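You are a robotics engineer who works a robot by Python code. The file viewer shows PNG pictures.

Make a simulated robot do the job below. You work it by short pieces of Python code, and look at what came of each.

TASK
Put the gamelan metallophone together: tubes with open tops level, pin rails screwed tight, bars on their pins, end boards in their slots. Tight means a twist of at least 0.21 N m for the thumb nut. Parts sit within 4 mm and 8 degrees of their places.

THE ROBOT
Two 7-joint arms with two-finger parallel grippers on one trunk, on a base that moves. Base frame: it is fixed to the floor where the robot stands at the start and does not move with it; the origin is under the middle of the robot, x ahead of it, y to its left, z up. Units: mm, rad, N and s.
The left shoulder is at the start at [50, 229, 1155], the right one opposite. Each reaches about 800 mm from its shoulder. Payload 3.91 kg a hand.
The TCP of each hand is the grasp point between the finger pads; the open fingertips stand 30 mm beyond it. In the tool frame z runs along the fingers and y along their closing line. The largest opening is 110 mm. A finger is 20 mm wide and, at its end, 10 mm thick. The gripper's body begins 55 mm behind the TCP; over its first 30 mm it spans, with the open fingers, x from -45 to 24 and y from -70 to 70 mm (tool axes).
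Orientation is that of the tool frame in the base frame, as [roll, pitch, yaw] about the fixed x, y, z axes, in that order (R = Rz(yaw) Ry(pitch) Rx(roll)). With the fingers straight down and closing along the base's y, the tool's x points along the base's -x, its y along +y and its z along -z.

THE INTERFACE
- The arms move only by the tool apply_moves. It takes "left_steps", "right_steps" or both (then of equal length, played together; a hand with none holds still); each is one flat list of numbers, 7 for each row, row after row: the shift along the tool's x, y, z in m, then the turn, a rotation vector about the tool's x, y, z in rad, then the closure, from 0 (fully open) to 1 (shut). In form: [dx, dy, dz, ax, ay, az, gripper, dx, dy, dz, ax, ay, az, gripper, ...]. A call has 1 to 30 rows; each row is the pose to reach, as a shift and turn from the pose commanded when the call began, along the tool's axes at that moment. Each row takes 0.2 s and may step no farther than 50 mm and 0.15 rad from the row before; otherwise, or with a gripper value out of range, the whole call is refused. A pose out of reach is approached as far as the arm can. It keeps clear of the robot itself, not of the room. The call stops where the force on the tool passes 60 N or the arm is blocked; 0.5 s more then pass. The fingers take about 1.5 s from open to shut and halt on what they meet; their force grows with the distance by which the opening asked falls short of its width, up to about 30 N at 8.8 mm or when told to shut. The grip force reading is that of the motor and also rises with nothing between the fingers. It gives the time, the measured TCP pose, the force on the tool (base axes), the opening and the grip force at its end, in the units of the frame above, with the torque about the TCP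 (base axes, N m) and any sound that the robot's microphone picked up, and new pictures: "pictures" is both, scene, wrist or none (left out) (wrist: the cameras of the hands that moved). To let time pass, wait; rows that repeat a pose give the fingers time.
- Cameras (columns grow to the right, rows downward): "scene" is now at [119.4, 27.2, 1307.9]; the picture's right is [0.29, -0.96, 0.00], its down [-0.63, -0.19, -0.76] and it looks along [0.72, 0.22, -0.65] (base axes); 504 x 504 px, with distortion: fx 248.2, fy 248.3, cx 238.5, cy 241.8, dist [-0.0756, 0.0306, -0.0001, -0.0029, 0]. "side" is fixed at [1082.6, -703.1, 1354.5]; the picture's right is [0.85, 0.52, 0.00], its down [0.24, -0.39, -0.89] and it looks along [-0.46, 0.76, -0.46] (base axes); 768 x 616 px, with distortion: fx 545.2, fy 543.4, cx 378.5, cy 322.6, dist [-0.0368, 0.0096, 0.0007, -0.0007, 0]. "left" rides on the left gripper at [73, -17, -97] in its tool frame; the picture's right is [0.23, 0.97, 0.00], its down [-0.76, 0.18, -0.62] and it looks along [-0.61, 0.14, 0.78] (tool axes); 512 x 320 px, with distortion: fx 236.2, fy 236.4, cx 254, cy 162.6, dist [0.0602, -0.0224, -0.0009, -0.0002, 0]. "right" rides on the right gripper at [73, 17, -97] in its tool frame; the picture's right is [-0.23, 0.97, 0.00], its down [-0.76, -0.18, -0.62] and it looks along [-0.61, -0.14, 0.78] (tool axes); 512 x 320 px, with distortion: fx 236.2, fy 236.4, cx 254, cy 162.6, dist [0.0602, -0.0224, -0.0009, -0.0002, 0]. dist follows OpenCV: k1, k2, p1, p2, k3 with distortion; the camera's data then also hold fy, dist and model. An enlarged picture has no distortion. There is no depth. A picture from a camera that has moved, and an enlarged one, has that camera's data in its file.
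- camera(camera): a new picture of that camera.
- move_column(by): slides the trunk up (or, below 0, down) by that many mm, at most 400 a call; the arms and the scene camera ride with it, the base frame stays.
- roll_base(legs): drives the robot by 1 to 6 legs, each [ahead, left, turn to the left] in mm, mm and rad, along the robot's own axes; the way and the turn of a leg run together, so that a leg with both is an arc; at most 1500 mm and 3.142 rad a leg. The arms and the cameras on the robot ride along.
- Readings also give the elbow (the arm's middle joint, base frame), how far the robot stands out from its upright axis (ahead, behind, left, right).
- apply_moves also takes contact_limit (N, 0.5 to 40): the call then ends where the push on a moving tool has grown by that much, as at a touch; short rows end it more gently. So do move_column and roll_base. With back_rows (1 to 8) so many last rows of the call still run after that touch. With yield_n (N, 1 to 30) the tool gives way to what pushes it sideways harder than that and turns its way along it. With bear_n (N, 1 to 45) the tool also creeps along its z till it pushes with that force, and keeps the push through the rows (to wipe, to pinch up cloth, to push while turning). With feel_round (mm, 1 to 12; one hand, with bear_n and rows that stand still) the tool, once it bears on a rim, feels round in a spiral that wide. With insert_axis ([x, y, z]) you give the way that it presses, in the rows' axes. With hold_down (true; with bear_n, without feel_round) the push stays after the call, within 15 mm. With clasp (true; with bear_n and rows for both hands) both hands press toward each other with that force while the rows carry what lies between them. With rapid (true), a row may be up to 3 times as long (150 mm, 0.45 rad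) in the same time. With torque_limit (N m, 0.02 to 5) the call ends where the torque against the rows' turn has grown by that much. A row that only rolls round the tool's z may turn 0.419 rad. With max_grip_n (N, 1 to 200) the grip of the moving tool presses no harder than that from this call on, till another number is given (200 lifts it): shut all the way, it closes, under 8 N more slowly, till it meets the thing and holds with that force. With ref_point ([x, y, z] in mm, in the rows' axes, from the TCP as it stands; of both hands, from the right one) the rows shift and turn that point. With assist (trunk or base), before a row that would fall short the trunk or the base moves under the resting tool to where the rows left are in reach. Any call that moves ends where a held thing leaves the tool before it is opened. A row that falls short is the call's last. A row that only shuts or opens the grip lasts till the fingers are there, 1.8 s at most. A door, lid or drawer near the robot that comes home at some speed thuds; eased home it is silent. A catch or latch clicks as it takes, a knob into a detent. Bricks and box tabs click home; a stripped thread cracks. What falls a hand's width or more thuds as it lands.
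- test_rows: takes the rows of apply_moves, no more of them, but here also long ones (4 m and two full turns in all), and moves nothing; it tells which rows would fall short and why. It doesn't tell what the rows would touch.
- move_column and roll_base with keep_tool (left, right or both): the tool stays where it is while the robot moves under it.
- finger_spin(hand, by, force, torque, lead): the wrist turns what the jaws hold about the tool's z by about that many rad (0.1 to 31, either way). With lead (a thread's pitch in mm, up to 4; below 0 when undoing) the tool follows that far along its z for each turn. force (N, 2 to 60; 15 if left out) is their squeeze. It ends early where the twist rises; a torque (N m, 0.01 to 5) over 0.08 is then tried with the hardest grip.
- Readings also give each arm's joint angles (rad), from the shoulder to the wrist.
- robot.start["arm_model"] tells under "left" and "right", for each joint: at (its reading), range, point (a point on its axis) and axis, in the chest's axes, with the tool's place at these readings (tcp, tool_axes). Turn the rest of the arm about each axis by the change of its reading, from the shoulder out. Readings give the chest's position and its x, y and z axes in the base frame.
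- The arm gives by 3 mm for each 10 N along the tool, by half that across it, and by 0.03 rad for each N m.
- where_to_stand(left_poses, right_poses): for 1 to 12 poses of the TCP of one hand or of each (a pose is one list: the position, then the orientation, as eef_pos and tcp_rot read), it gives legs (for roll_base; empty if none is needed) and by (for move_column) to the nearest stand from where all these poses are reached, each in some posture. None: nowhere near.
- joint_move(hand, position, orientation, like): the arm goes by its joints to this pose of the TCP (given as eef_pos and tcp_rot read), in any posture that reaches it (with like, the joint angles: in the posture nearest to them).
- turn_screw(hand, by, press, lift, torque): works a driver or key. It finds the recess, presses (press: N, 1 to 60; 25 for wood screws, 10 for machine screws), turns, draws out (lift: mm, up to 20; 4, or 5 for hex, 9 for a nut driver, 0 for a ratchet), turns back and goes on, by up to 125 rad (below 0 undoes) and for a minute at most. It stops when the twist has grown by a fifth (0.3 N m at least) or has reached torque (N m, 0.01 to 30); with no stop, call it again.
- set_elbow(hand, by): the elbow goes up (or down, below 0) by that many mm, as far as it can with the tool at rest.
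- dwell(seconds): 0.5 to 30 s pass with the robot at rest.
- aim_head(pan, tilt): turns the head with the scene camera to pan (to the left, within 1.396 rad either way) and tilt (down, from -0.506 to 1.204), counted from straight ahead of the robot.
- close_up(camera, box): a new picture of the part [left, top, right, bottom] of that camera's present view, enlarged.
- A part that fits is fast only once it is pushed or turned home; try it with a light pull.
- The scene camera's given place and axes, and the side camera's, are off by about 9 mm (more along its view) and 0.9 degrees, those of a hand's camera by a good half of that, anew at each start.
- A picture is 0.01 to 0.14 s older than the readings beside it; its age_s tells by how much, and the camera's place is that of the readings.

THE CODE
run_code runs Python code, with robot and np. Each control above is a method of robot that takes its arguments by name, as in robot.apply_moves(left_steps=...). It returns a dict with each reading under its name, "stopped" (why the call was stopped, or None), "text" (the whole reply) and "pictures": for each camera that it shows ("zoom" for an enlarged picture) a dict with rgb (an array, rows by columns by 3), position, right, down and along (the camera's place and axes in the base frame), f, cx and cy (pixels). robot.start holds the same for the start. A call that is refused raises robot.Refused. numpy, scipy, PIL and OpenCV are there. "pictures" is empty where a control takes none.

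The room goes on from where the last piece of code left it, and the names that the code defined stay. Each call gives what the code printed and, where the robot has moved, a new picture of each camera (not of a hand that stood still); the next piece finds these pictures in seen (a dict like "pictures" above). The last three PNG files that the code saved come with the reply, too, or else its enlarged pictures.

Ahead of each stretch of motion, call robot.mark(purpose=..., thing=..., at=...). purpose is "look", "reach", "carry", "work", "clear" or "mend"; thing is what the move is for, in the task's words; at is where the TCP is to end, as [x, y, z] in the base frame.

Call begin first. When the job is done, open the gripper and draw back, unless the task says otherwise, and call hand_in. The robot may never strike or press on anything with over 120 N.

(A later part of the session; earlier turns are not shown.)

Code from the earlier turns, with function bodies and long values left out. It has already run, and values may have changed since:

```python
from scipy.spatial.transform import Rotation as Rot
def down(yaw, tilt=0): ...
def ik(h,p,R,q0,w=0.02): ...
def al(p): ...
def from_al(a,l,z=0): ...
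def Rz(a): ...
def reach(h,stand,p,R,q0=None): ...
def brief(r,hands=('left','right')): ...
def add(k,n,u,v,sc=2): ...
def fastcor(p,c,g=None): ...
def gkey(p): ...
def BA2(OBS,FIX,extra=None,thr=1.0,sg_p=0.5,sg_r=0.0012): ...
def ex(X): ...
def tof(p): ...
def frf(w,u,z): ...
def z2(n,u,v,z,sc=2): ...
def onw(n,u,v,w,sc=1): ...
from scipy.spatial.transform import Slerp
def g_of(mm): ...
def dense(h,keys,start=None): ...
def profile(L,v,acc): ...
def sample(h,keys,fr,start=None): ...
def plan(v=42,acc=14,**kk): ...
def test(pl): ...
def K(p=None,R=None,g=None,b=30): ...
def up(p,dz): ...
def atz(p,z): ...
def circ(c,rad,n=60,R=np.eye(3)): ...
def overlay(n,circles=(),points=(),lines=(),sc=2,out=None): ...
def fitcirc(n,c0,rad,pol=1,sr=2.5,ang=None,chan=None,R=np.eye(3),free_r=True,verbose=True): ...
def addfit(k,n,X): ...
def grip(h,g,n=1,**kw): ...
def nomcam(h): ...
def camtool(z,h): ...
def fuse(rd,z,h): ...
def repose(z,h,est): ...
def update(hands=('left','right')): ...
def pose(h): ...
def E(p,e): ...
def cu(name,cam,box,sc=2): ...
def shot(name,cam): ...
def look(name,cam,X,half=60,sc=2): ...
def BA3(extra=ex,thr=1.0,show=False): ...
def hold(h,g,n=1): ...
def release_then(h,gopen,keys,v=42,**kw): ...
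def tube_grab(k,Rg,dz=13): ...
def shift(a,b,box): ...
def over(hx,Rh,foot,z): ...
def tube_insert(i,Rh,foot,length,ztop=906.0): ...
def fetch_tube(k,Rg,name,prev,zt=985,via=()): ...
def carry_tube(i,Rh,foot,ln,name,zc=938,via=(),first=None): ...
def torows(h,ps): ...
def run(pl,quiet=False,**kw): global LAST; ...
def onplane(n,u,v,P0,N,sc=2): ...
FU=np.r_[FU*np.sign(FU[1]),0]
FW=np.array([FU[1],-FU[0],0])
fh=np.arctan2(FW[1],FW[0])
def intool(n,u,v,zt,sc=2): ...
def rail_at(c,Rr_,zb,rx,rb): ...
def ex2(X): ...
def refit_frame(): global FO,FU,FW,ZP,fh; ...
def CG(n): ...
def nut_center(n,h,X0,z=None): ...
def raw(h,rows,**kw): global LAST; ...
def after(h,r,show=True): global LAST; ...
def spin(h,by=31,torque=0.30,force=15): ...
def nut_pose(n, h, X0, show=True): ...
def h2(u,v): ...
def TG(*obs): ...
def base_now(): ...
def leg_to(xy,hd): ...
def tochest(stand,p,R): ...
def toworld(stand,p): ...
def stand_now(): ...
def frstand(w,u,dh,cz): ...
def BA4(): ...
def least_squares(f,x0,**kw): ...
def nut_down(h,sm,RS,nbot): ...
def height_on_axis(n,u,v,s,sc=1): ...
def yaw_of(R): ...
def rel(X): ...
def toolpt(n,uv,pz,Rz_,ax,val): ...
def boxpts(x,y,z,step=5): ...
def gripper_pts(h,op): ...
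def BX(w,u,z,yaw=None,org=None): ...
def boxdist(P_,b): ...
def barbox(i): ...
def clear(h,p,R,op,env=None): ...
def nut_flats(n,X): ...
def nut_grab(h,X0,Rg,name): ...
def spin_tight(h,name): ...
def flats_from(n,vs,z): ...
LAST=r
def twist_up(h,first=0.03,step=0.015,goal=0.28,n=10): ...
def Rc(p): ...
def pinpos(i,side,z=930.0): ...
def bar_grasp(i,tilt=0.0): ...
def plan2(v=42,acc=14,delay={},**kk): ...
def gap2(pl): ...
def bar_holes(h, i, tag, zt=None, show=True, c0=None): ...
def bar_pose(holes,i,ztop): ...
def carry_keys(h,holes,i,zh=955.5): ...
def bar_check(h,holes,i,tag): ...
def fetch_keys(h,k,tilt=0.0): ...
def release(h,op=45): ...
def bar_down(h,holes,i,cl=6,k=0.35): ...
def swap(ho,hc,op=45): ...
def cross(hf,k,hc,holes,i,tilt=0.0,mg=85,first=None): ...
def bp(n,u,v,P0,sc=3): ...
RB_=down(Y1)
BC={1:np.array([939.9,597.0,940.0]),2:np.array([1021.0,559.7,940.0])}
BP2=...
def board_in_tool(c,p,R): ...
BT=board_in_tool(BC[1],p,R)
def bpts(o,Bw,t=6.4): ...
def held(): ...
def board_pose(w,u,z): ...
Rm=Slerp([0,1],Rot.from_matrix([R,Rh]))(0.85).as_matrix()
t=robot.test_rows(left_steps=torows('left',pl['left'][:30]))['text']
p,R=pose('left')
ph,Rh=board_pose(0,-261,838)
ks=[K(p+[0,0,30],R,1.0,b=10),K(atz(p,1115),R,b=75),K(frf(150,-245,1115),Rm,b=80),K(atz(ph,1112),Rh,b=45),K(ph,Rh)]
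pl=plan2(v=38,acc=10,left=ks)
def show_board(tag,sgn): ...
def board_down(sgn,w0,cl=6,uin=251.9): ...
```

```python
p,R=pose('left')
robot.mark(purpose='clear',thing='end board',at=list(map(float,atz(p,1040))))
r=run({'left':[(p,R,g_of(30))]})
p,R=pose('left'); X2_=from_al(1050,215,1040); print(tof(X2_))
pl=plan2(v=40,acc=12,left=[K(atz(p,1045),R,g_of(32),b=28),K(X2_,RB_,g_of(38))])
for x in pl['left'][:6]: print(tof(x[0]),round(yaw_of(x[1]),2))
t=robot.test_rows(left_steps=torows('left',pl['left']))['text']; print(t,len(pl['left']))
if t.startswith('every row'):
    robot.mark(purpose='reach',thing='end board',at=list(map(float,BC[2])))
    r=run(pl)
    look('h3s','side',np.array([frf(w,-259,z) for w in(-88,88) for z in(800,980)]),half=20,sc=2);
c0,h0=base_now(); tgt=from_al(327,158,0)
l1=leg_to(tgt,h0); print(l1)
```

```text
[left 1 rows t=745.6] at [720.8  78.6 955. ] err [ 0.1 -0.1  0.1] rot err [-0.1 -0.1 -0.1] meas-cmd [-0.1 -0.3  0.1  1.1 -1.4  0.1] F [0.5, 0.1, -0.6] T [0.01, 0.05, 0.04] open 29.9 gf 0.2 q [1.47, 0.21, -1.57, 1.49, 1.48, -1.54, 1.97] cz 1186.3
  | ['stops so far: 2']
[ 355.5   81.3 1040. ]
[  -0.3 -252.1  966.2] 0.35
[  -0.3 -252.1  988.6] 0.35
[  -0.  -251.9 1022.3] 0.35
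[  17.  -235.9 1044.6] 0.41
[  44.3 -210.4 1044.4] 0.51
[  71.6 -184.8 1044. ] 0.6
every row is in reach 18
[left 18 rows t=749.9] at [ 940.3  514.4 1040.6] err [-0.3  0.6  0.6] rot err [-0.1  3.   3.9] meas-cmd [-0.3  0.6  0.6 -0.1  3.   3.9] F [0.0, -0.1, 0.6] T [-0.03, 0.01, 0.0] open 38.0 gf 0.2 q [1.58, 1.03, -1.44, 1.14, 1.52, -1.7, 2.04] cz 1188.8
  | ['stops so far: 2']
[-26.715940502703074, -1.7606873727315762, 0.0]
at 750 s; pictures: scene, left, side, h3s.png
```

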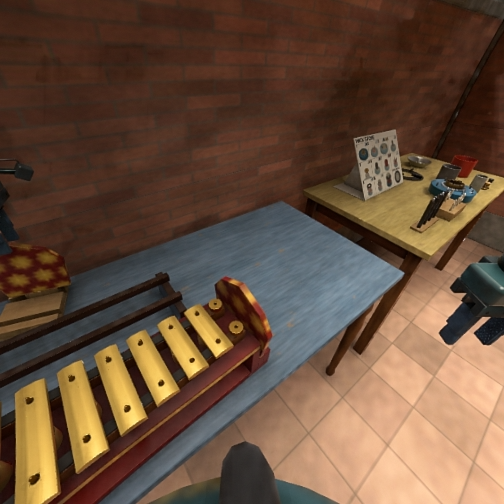

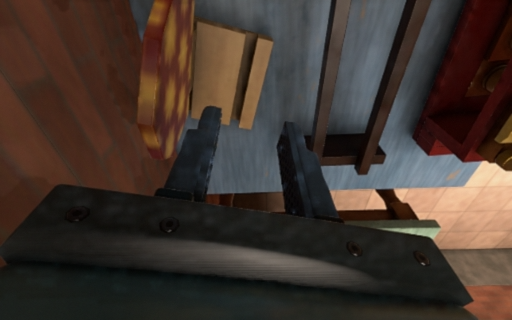

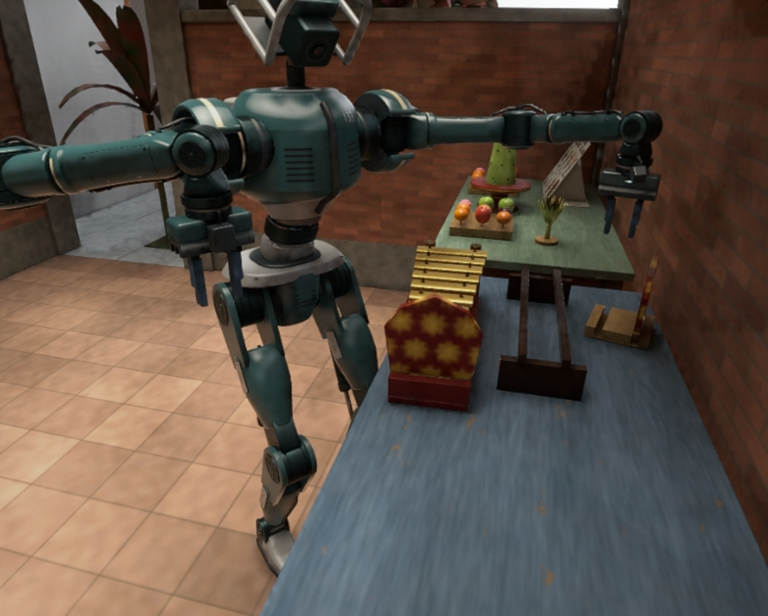

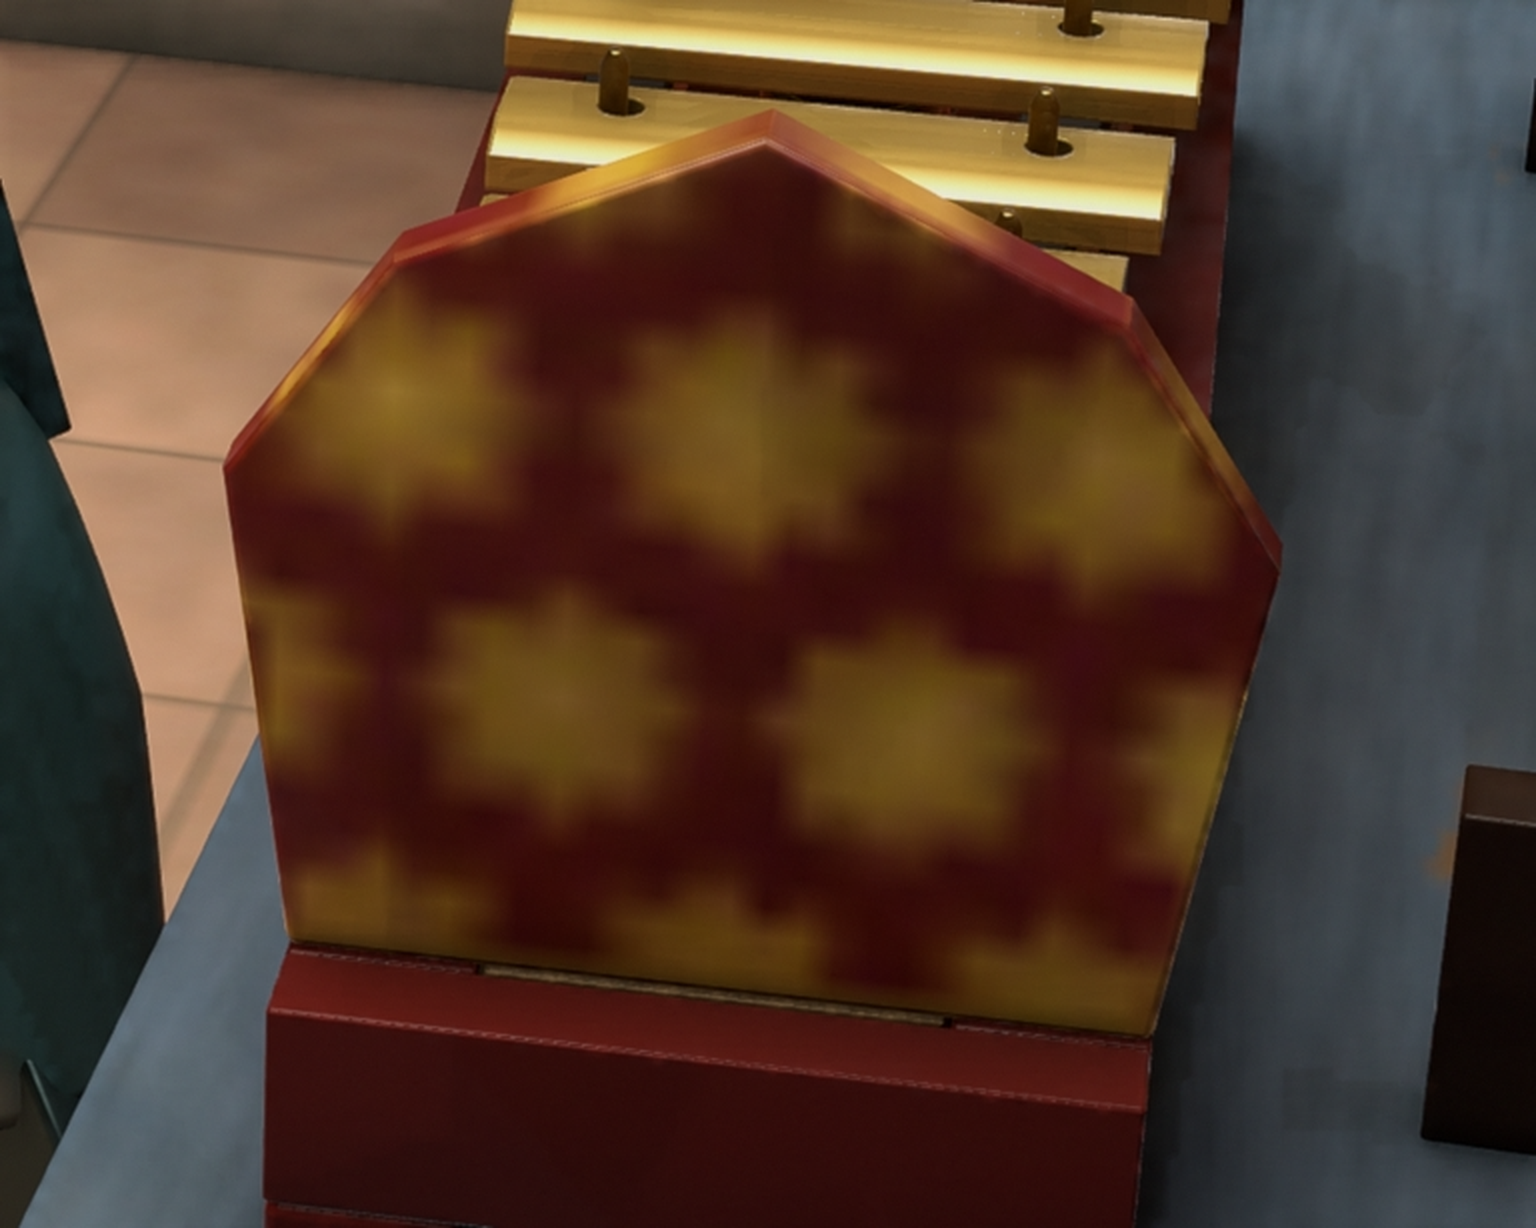

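```python
robot.mark(purpose='reach',thing='end board',at=list(map(float,BC[2])))
r=robot.roll_base(legs=[[-28,-2,0],[0,0,-0.47]],keep_tool='left'); after(None,r); print(stand_now(), r['left_elbow'], r['right_elbow'])
print(reach('left',stand_now(),BC[2],RB_,np.array(LAST['left_joint angles'])))
```

```text
[left t=755.3] at [ 940.8  514.5 1040.2] tilt [-3.3 -3.9] F [0.1, 0.3, -0.5] T [-0.03, 0.0, -0.02] open 38.0 gf 0.1 q [1.55, 1.76, -1.4, 1.34, 1.54, -1.72, 1.99] cz 1183.6
[right t=755.3] at [ 247.  -221.8 1044.6] tilt [ 1.2 -4.3] F [0.1, -0.2, 0.5] T [0.02, 0.01, -0.01] open 44.6 gf 0.0 q [1.52, 1.46, -1.31, 2.25, -1.45, 1.73, -2.34] cz 1183.6
  | ['stops so far: 2']
(np.float64(328.1591277832904), np.float64(155.29403353802795), -0.802, 1183.6) [658.3, 609.8, 1187.3] [-48.0, -202.8, 1187.3]
(588, np.float64(0.0), [1.32, 1.46, -1.52, 0.68, 1.71, -1.42, 1.62], [102.0, 535.0, -12.0])
at 755 s; pictures: scene, right, side
```

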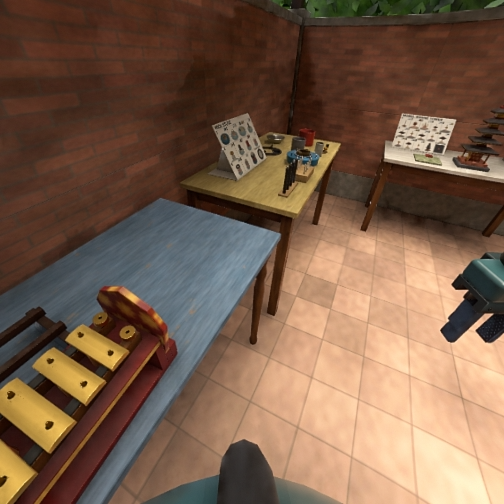

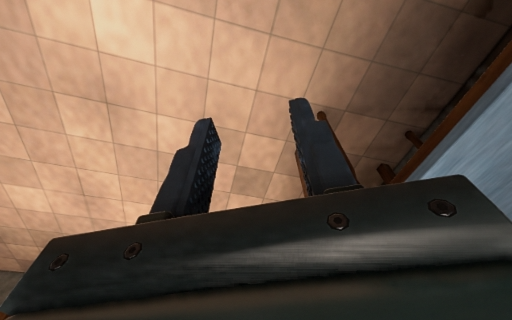

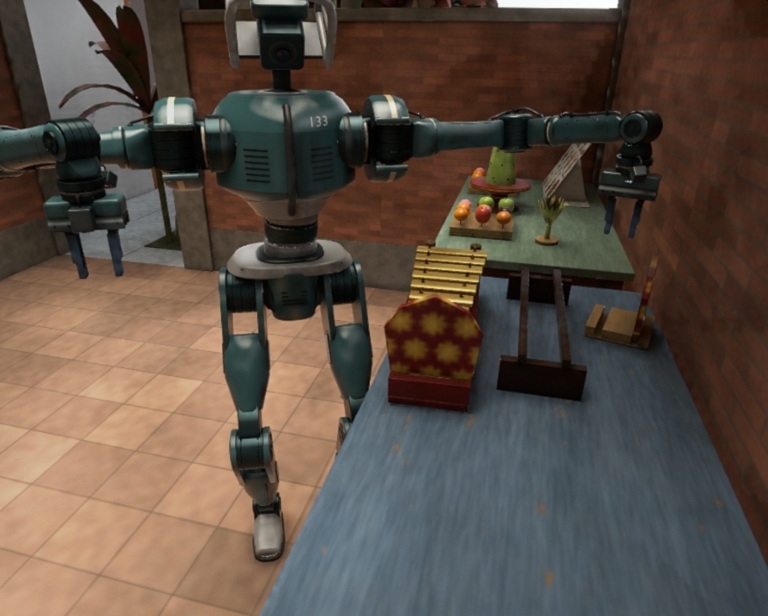

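```python
p,R=pose('left')
pl=plan2(v=32,acc=11,left=[K(atz(BC[2],1022),RB_,g_of(38),b=40),K(BC[2],RB_)])
t=robot.test_rows(left_steps=torows('left',pl['left']))['text']; print(t,len(pl['left']))
for x in pl['left']: print(x[0])
if t.startswith('every row'):
    r=run(pl)
    shot('b2w','left'); overlay('b2w',points=list(BP2.values()),sc=3)
    look('b2s','side',np.array(list(BP2.values())),half=30,sc=0); overlay('b2s',points=list(BP2.values()),sc=2)
```

```text
every row is in reach 8
[ 949.3  519.3 1038.3]
[ 966.3  528.8 1034.4]
[ 990.9  542.7 1028.7]
[1012.2  554.8 1014.3]
[1020.8  559.6  987.6]
[1021.   559.7  963.8]
[1021.   559.7  947.9]
[1021.   559.7  940. ]
[left 8 rows t=757.4] at [1020.2  561.   938.9] err [-0.8  1.3 -1.1] rot err [ 0.3  0.5 -0.9] meas-cmd [-0.8  1.3 -1.1  0.3  0.5 -0.9] F [-0.7, 0.6, -0.6] T [0.04, -0.01, -0.02] open 38.0 gf 0.1 q [1.28, 1.44, -1.47, 0.64, 1.7, -1.43, 1.6] cz 1183.6
  | ['stops so far: 2']
at 757 s; pictures: scene, left, side, b2w.png, b2s.png
```

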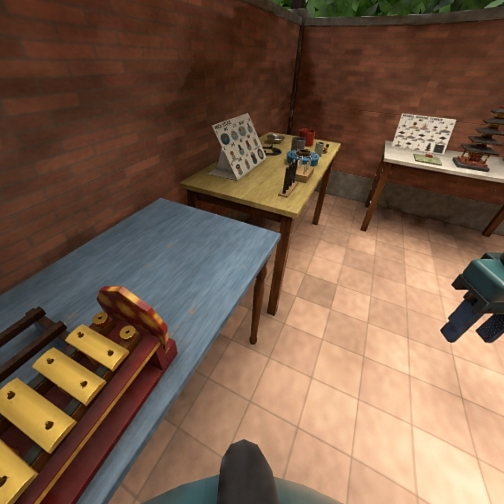

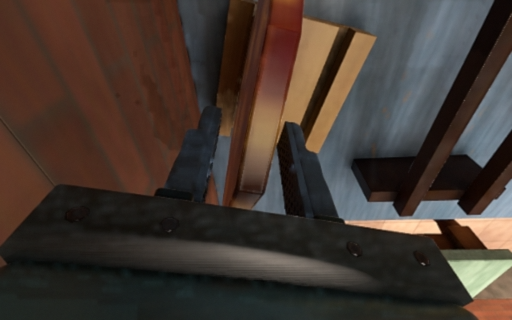

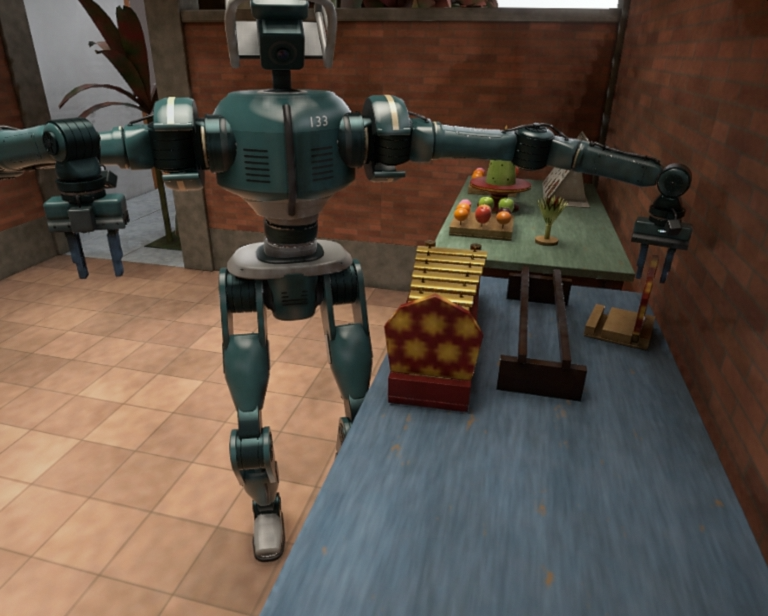

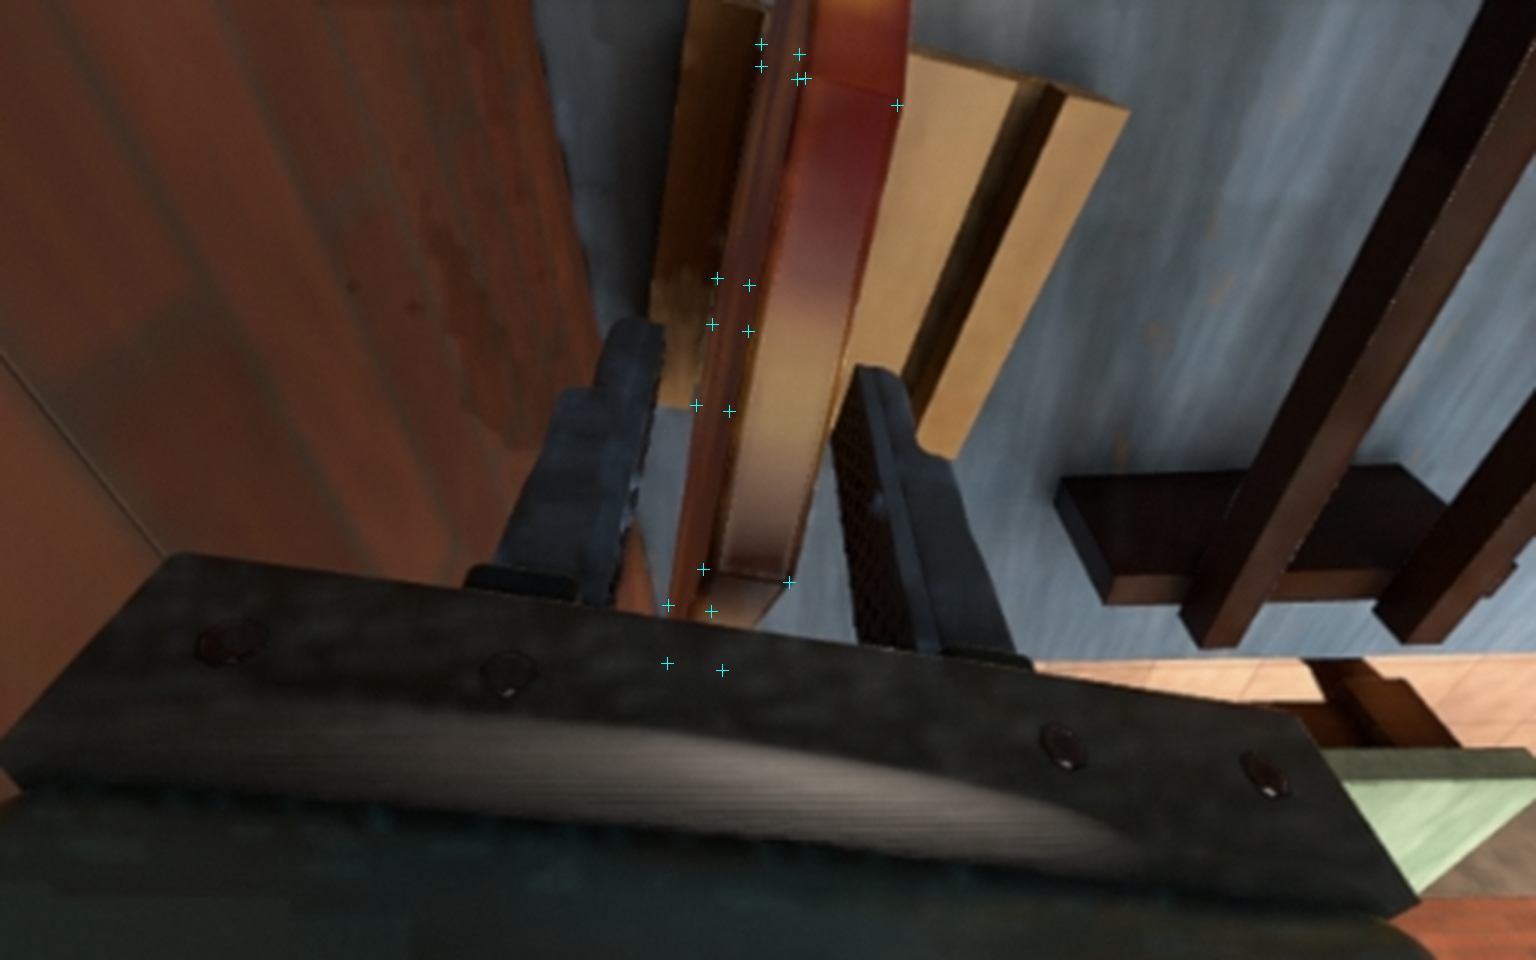

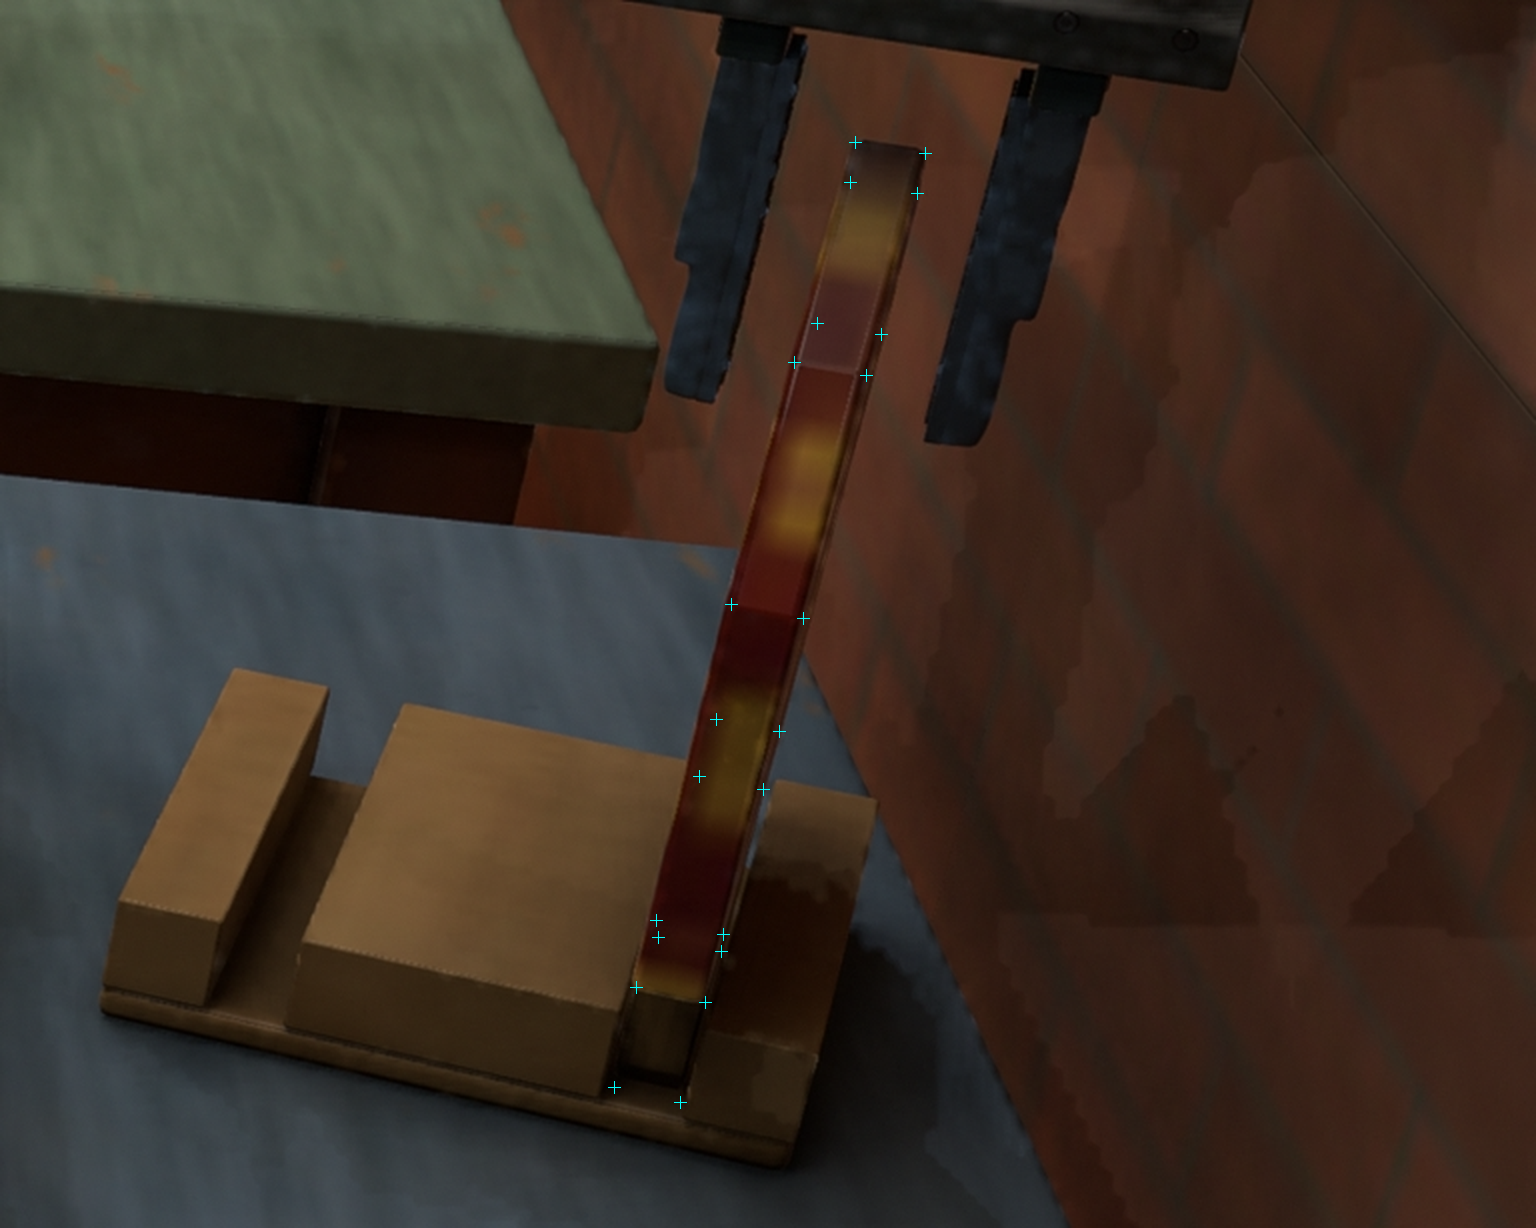

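```python
p,R=pose('left')
r=run({'left':[(p,R,g_of(28)),(p,R,g_of(20)),(p,R,g_of(16)),(p,R,1.0),(p,R,1.0),(p,R,1.0)]})
p,R=pose('left'); BT=board_in_tool(BC[2]+[-0.4,-0.3,0],p,R); print(BT[0])
X3=from_al(920,305,1110); R3=down(1.0)
pl=plan2(v=36,acc=10,left=[K(p+[0,0,30],R,1.0,b=10),K(p+[0,0,90],R,b=40),K(X3,R3)])
for x in pl['left']: print(tof(x[0]+x[1]@BT[0]),round(yaw_of(x[1]),2))
t=robot.test_rows(left_steps=torows('left',pl['left']))['text']; print(t,len(pl['left']))
a0,l0,h0,cz=stand_now(); q=np.array(LAST['left_joint angles'])
for hd in np.linspace(h0,0.30,5):
    o=reach('left',(a0,l0,hd,cz),X3,R3,q); print(round(hd,2),o); q=np.array(o[2])
print(reach('left',(a0,l0,0.30,cz),frf(0,261,1112),down(fh),q),reach('left',(a0,l0,0.30,cz),frf(0,253,954),down(fh),q))
if t.startswith('every row') and 12<LAST['left_opening']<16:
    robot.mark(purpose='carry',thing='end board into its slot',at=list(map(float,board_pose(0,252.7,781.5)[0])))
    r=run(pl)
```

```text
[left 6 rows t=759.1] at [1020.3  561.2  939. ] err [0.  0.2 0. ] rot err [ 0.2 -1.3 -0.2] meas-cmd [-0.5  1.1 -0.8  0.4 -0.9 -0.8] F [0.3, -1.0, 0.8] T [0.0, -0.02, 0.01] open 13.6 gf 29.8 q [1.28, 1.45, -1.47, 0.65, 1.7, -1.43, 1.6] cz 1183.6
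  | ['stops so far: 2']
[  1.8  -0.1 171. ]
[446.3  96.7 777.2] 1.6
[446.3  96.7 795.5] 1.6
[446.3  96.7 823.1] 1.6
[437.4 100.  853.8] 1.6
[412.  109.3 870.8] 1.51
[382.6 120.1 881.7] 1.43
[353.1 130.9 892.7] 1.35
[323.7 141.7 903.7] 1.26
[294.3 152.6 914.7] 1.18
[268.2 162.2 924.4] 1.11
[248.6 169.5 931.7] 1.05
[235.5 174.3 936.6] 1.02
[229.  176.7 939. ] 1.0
every row is in reach 13
-0.8 (394, np.float64(0.0), [1.39, 2.27, -1.14, 1.87, 1.77, -1.81, 1.45], [-132.0, 478.0, 42.0])
-0.53 (408, np.float64(0.0), [1.38, 1.77, -1.04, 1.81, 1.7, -1.89, 1.6], [7.0, 536.0, 19.0])
-0.25 (446, np.float64(0.0), [1.48, 1.26, -1.08, 1.64, 1.57, -1.97, 1.62], [162.0, 519.0, -1.0])
0.02 (499, np.float64(0.0), [1.64, 0.8, -1.3, 1.36, 1.55, -1.89, 1.54], [278.0, 439.0, 21.0])
0.3 (560, np.float64(0.0), [1.69, 0.31, -1.36, 0.95, 1.52, -1.84, 1.34], [348.0, 307.0, 39.0])
(330, np.float64(0.0), [1.64, 0.98, -1.23, 2.13, 1.83, -1.89, 1.25], [236.0, 477.0, 20.0]) (311, np.float64(0.0), [1.38, 1.02, -1.5, 2.2, 1.44, -1.56, 1.23], [227.0, 482.0, -33.0])
[left 13 rows t=762.1] at [ 790.3  560.  1110.5] err [ 0.4 -1.7  0.5] rot err [ 1.2 -3.8  1.8] meas-cmd [ 0.4 -1.7  0.5  1.2 -3.8  1.8] F [-0.2, -0.3, -2.3] T [0.02, -0.02, 0.0] open 13.6 gf 30.0 q [1.32, 2.28, -1.12, 1.86, 1.8, -1.76, 1.44] cz 1182.2
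  | ['stops so far: 2']
at 762 s; pictures: scene, left, side
```

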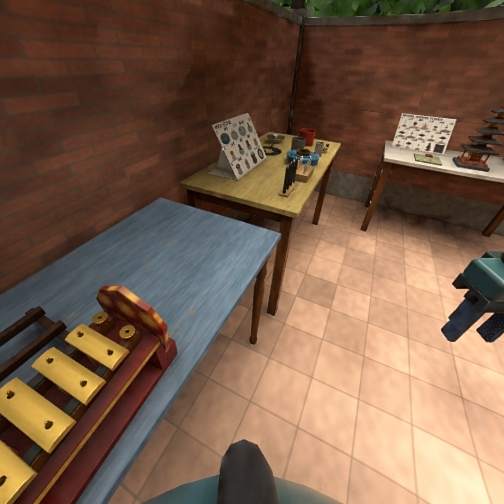

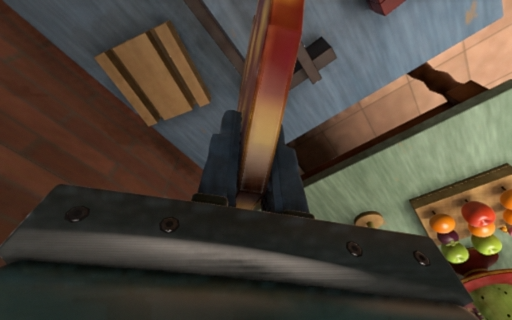

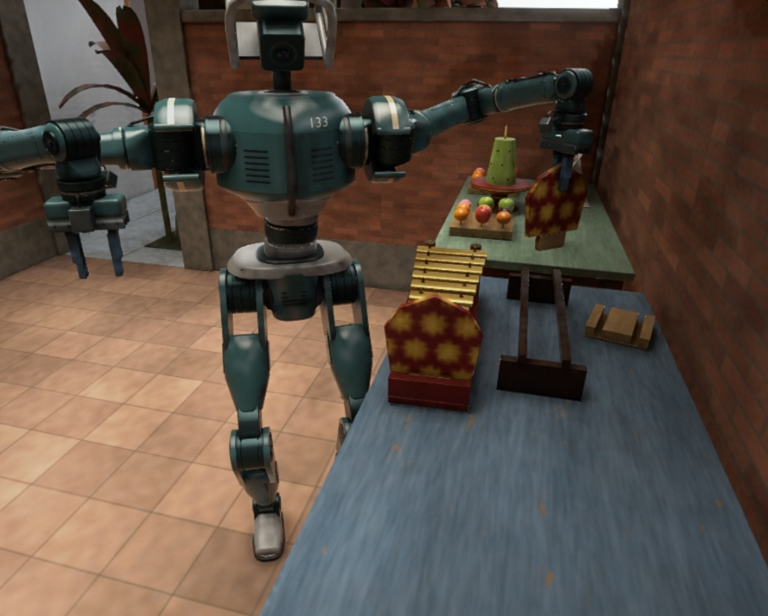

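```python
r=robot.roll_base(legs=[[0,0,1.08]],keep_tool='left'); after(None,r); print(stand_now(), r['left_elbow'], r['right_elbow'])
print(tof(pose('right')[0]), tof(held()[0]))
Q=bpts(*held())
look('h4s','side',np.array(list(Q.values())),half=20,sc=0); overlay('h4s',points=list(Q.values()),sc=2)
look('h4c','scene',np.array(list(Q.values())),half=20,sc=0); overlay('h4c',points=list(Q.values()),sc=3)
```

```text
[left t=771.1] at [ 793.4  554.  1110.6] tilt [-0.4  2.4] F [-0.1, 0.1, -1.9] T [0.02, 0.02, 0.01] open 13.6 gf 29.8 q [1.6, 0.31, -1.16, 0.96, 1.34, -1.93, 1.34] cz 1182.6
[right t=771.1] at [ 665.6    5.7 1045.2] tilt [ 3.1 -1. ] F [-0.2, 0.2, -0.7] T [-0.03, 0.02, 0.01] open 44.6 gf 0.0 q [1.52, 1.46, -1.31, 2.25, -1.45, 1.73, -2.34] cz 1182.6
  | ['stops so far: 2']
(np.float64(325.42996690086136), np.float64(158.3291086405286), 0.267, 1182.6) [522.2, 634.9, 1198.1] [504.1, -243.6, 1184.5]
[ -77.1 -301.7 1045.2] [229.7 168.7 939.7]
at 771 s; pictures: scene, right, left, side, h4s.png, h4c.png
```

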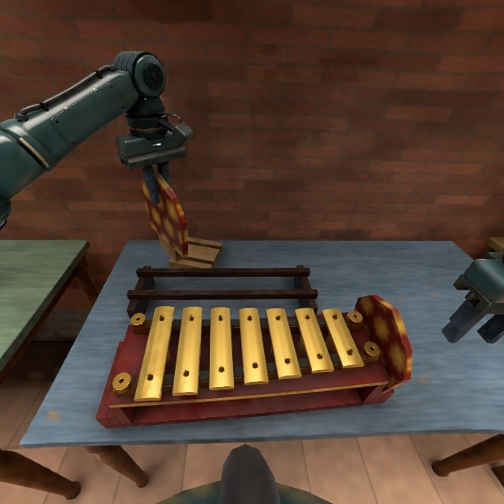

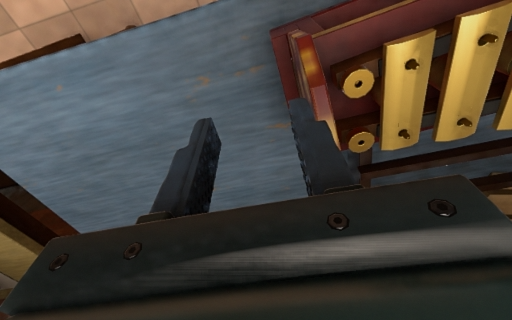

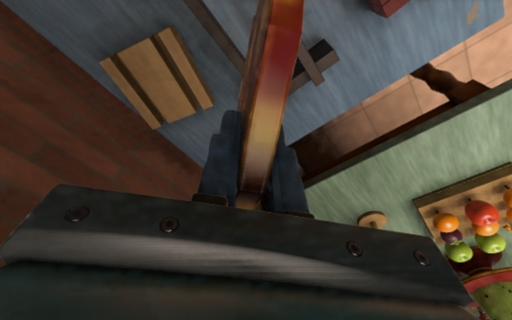

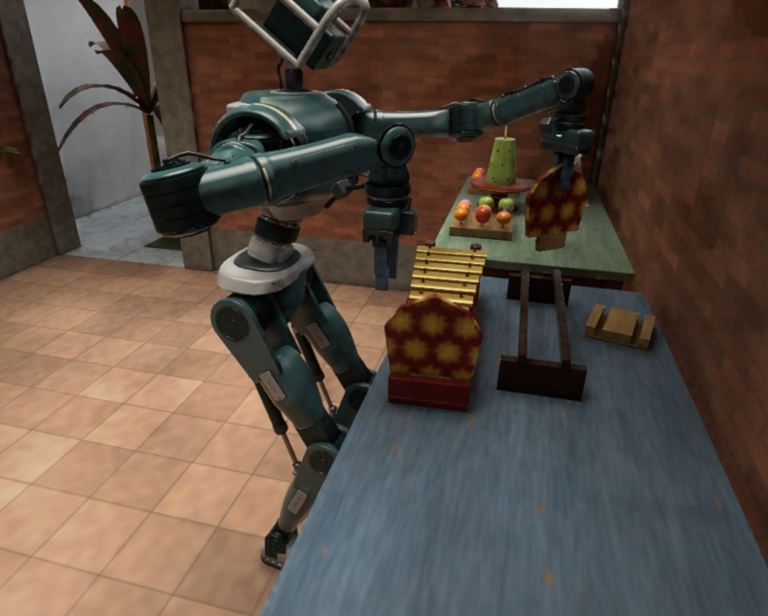

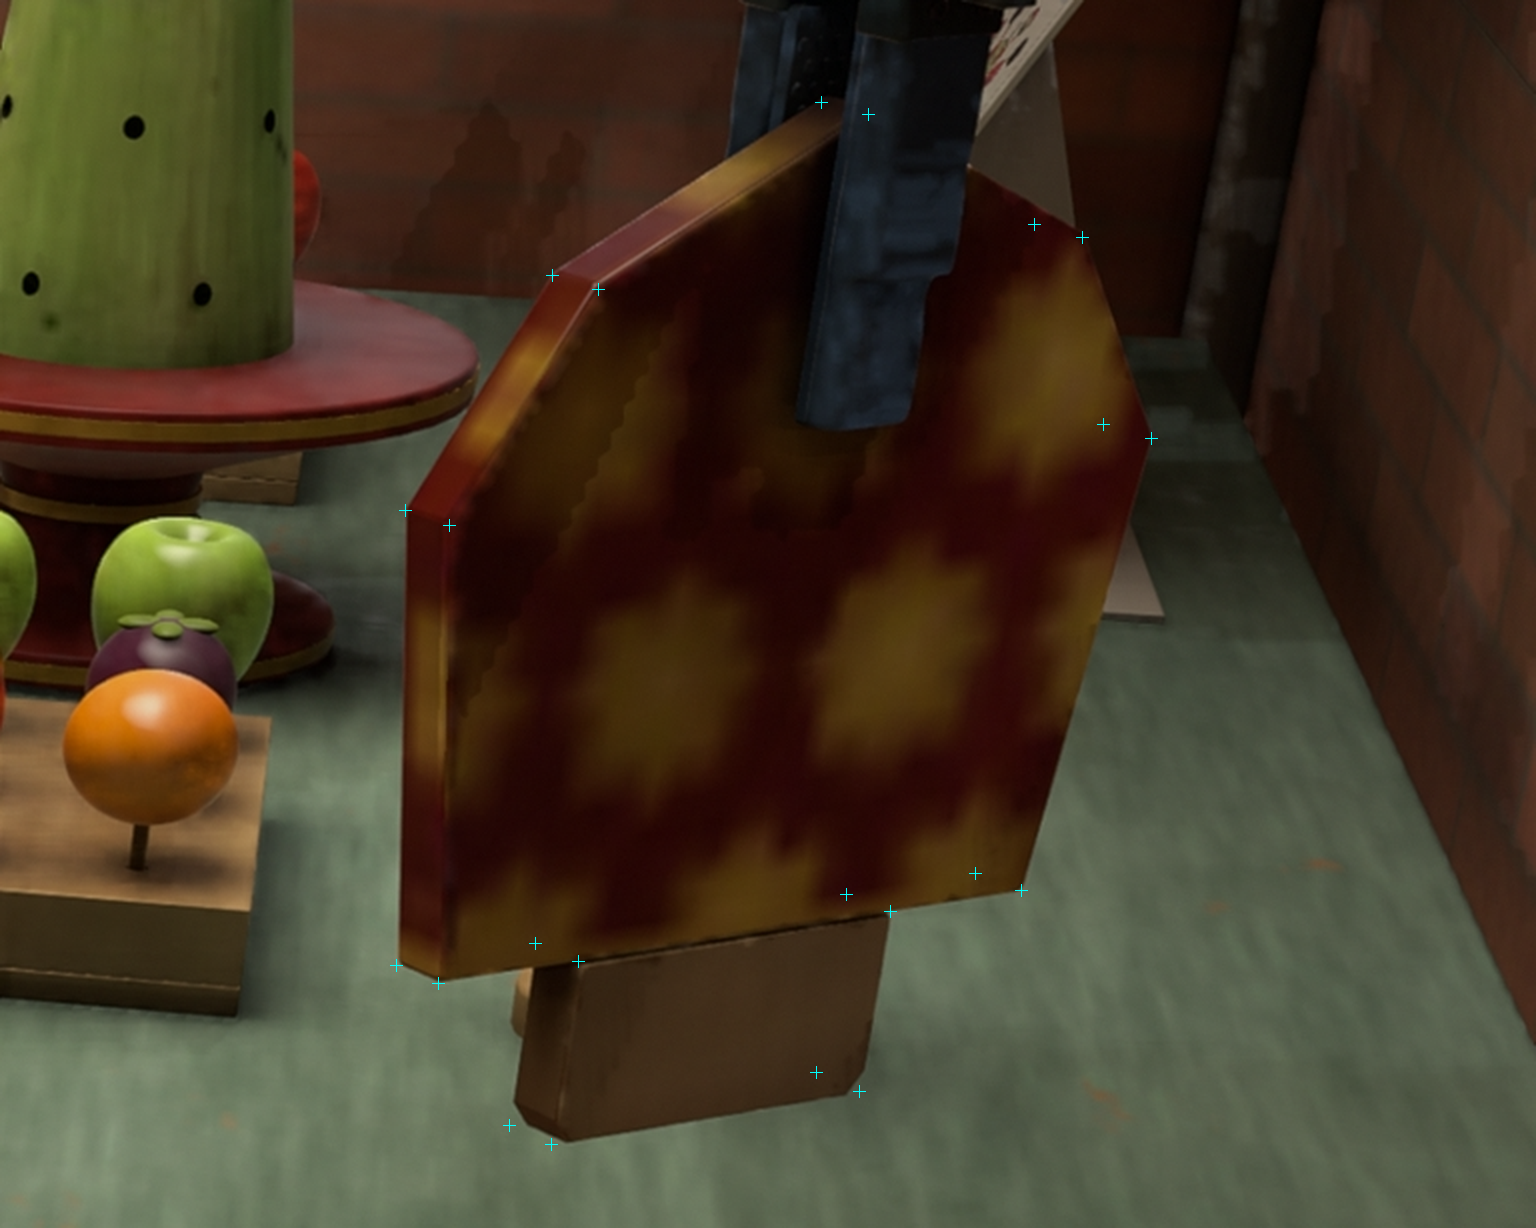

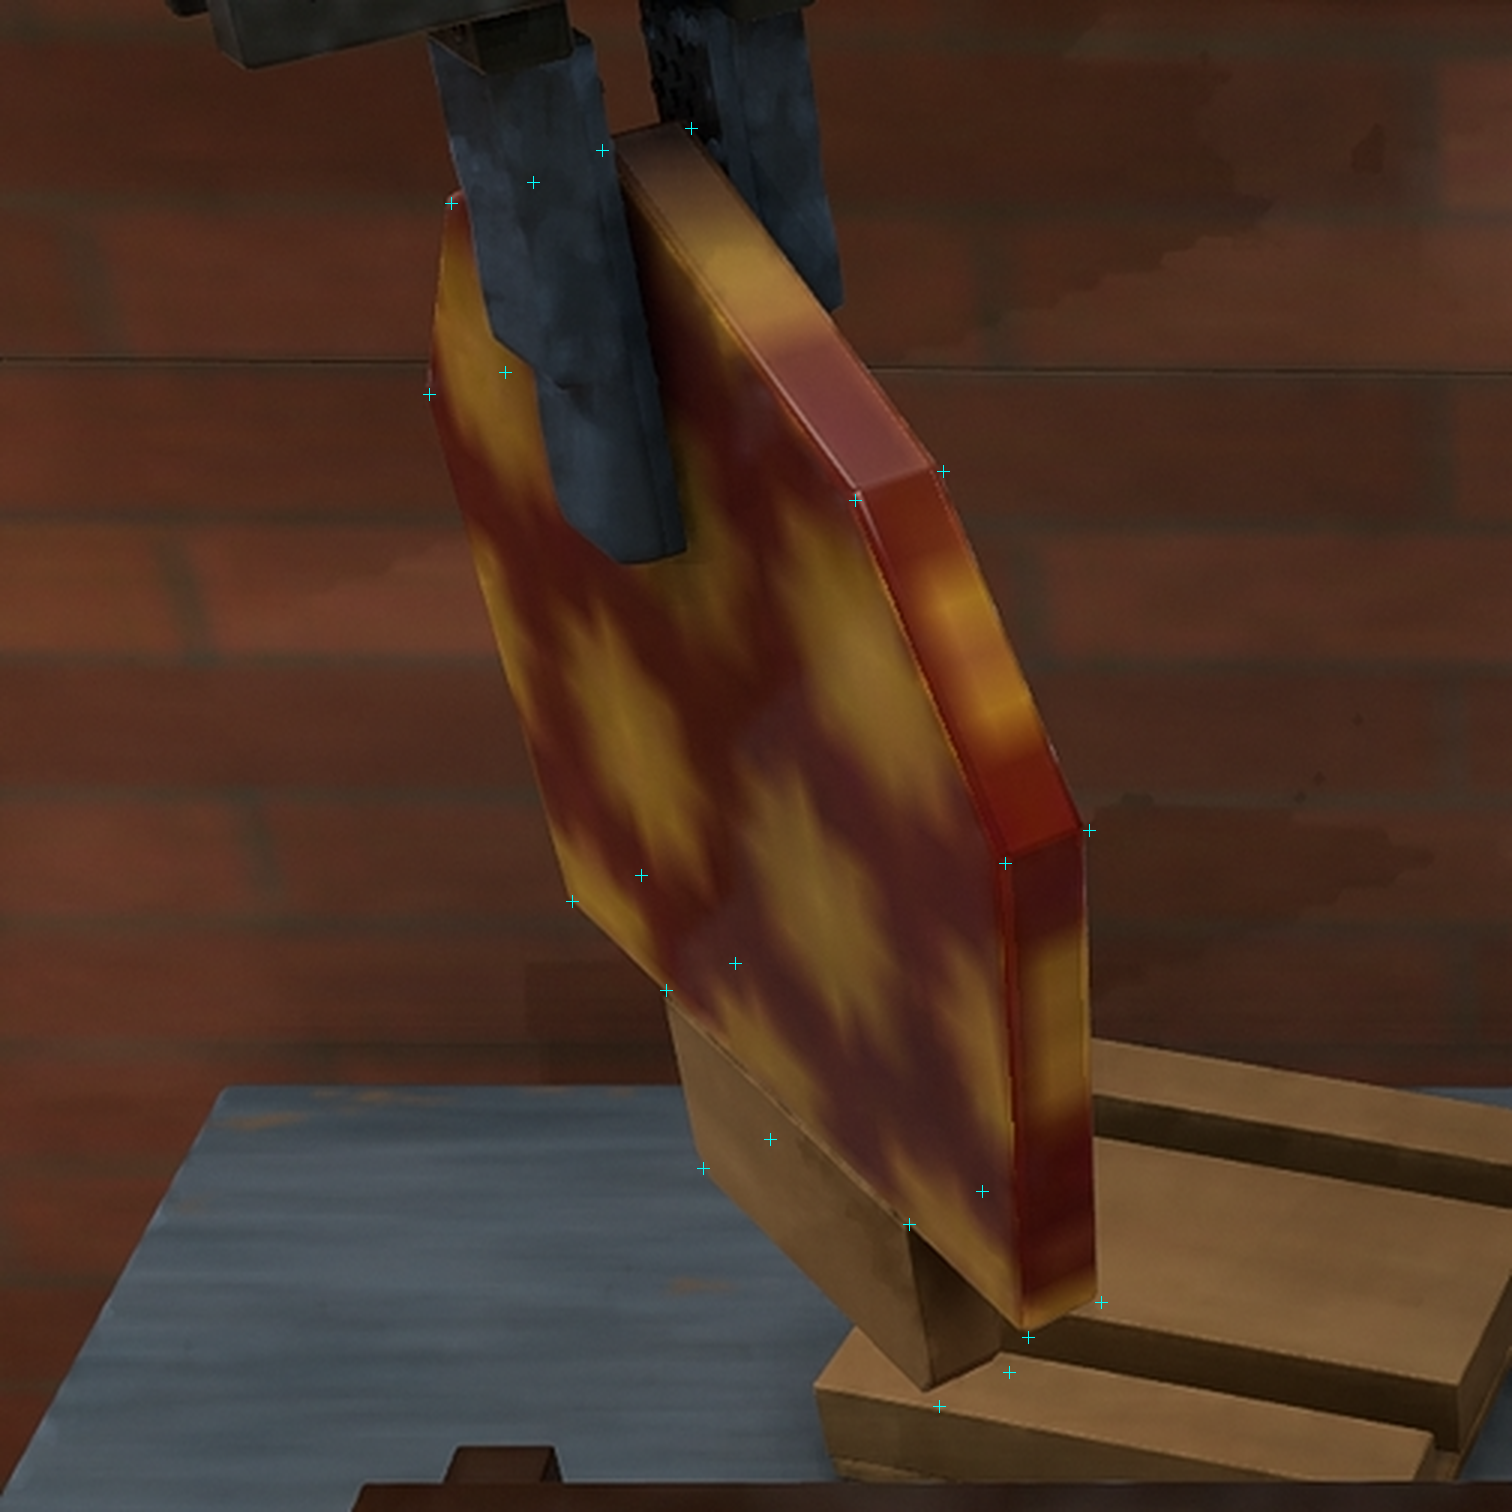

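```python
p,R=pose('left'); ph,Rh=board_pose(0,261,838)
Rm=Slerp([0,1],Rot.from_matrix([R,Rh]))(0.75).as_matrix()
ks=[K(frf(110,250,1112),Rm,1.0,b=60),K(atz(ph,1110),Rh,b=42),K(ph,Rh)]
pl=plan2(v=34,acc=10,left=ks)
for x in pl['left']: print(tof(x[0]+x[1]@BT[0]),round(yaw_of(x[1]),2))
t=robot.test_rows(left_steps=torows('left',pl['left']))['text']; print(t,len(pl['left']))
if t.startswith('every row'):
    robot.mark(purpose='carry',thing='end board into its slot',at=list(map(float,board_pose(0,252.7,781.5)[0])))
    r=run(pl)
    show_board('h5',1)
```

```text
[222.5 173.5 939.7] 0.96
[208.2 183.  939.9] 0.9
[186.7 197.3 940.1] 0.82
[162.4 213.5 940.4] 0.72
[137.9 228.6 940.6] 0.63
[112.9 240.5 940.7] 0.53
[ 83.7 250.  940.5] 0.47
[ 52.4 255.5 940. ] 0.43
[ 21.3 258.8 936. ] 0.38
[  1.8 260.8 912.6] 0.35
[  0.  261.  882.8] 0.35
[  0.  261.  860.4] 0.35
[  0.  261.  845.5] 0.35
[  0. 261. 838.] 0.35
every row is in reach 14
[left 14 rows t=774.3] at [ 547.2  561.8 1009.2] err [0.6 0.2 0.2] rot err [2.2 1.7 1.8] meas-cmd [0.6 0.2 0.2 2.2 1.7 1.8] F [-0.1, 0.3, -2.2] T [-0.04, -0.02, -0.02] open 13.6 gf 29.9 q [1.55, 1.09, -1.47, 2.22, 1.61, -1.64, 1.22] cz 1179.7
  | ['stops so far: 2']
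tenon [  0.5 261.5 838.2] axes err [2.6 0.9 1.8]
at 774 s; pictures: scene, left, side, h5w.png, h5s.png, h5c.png
```

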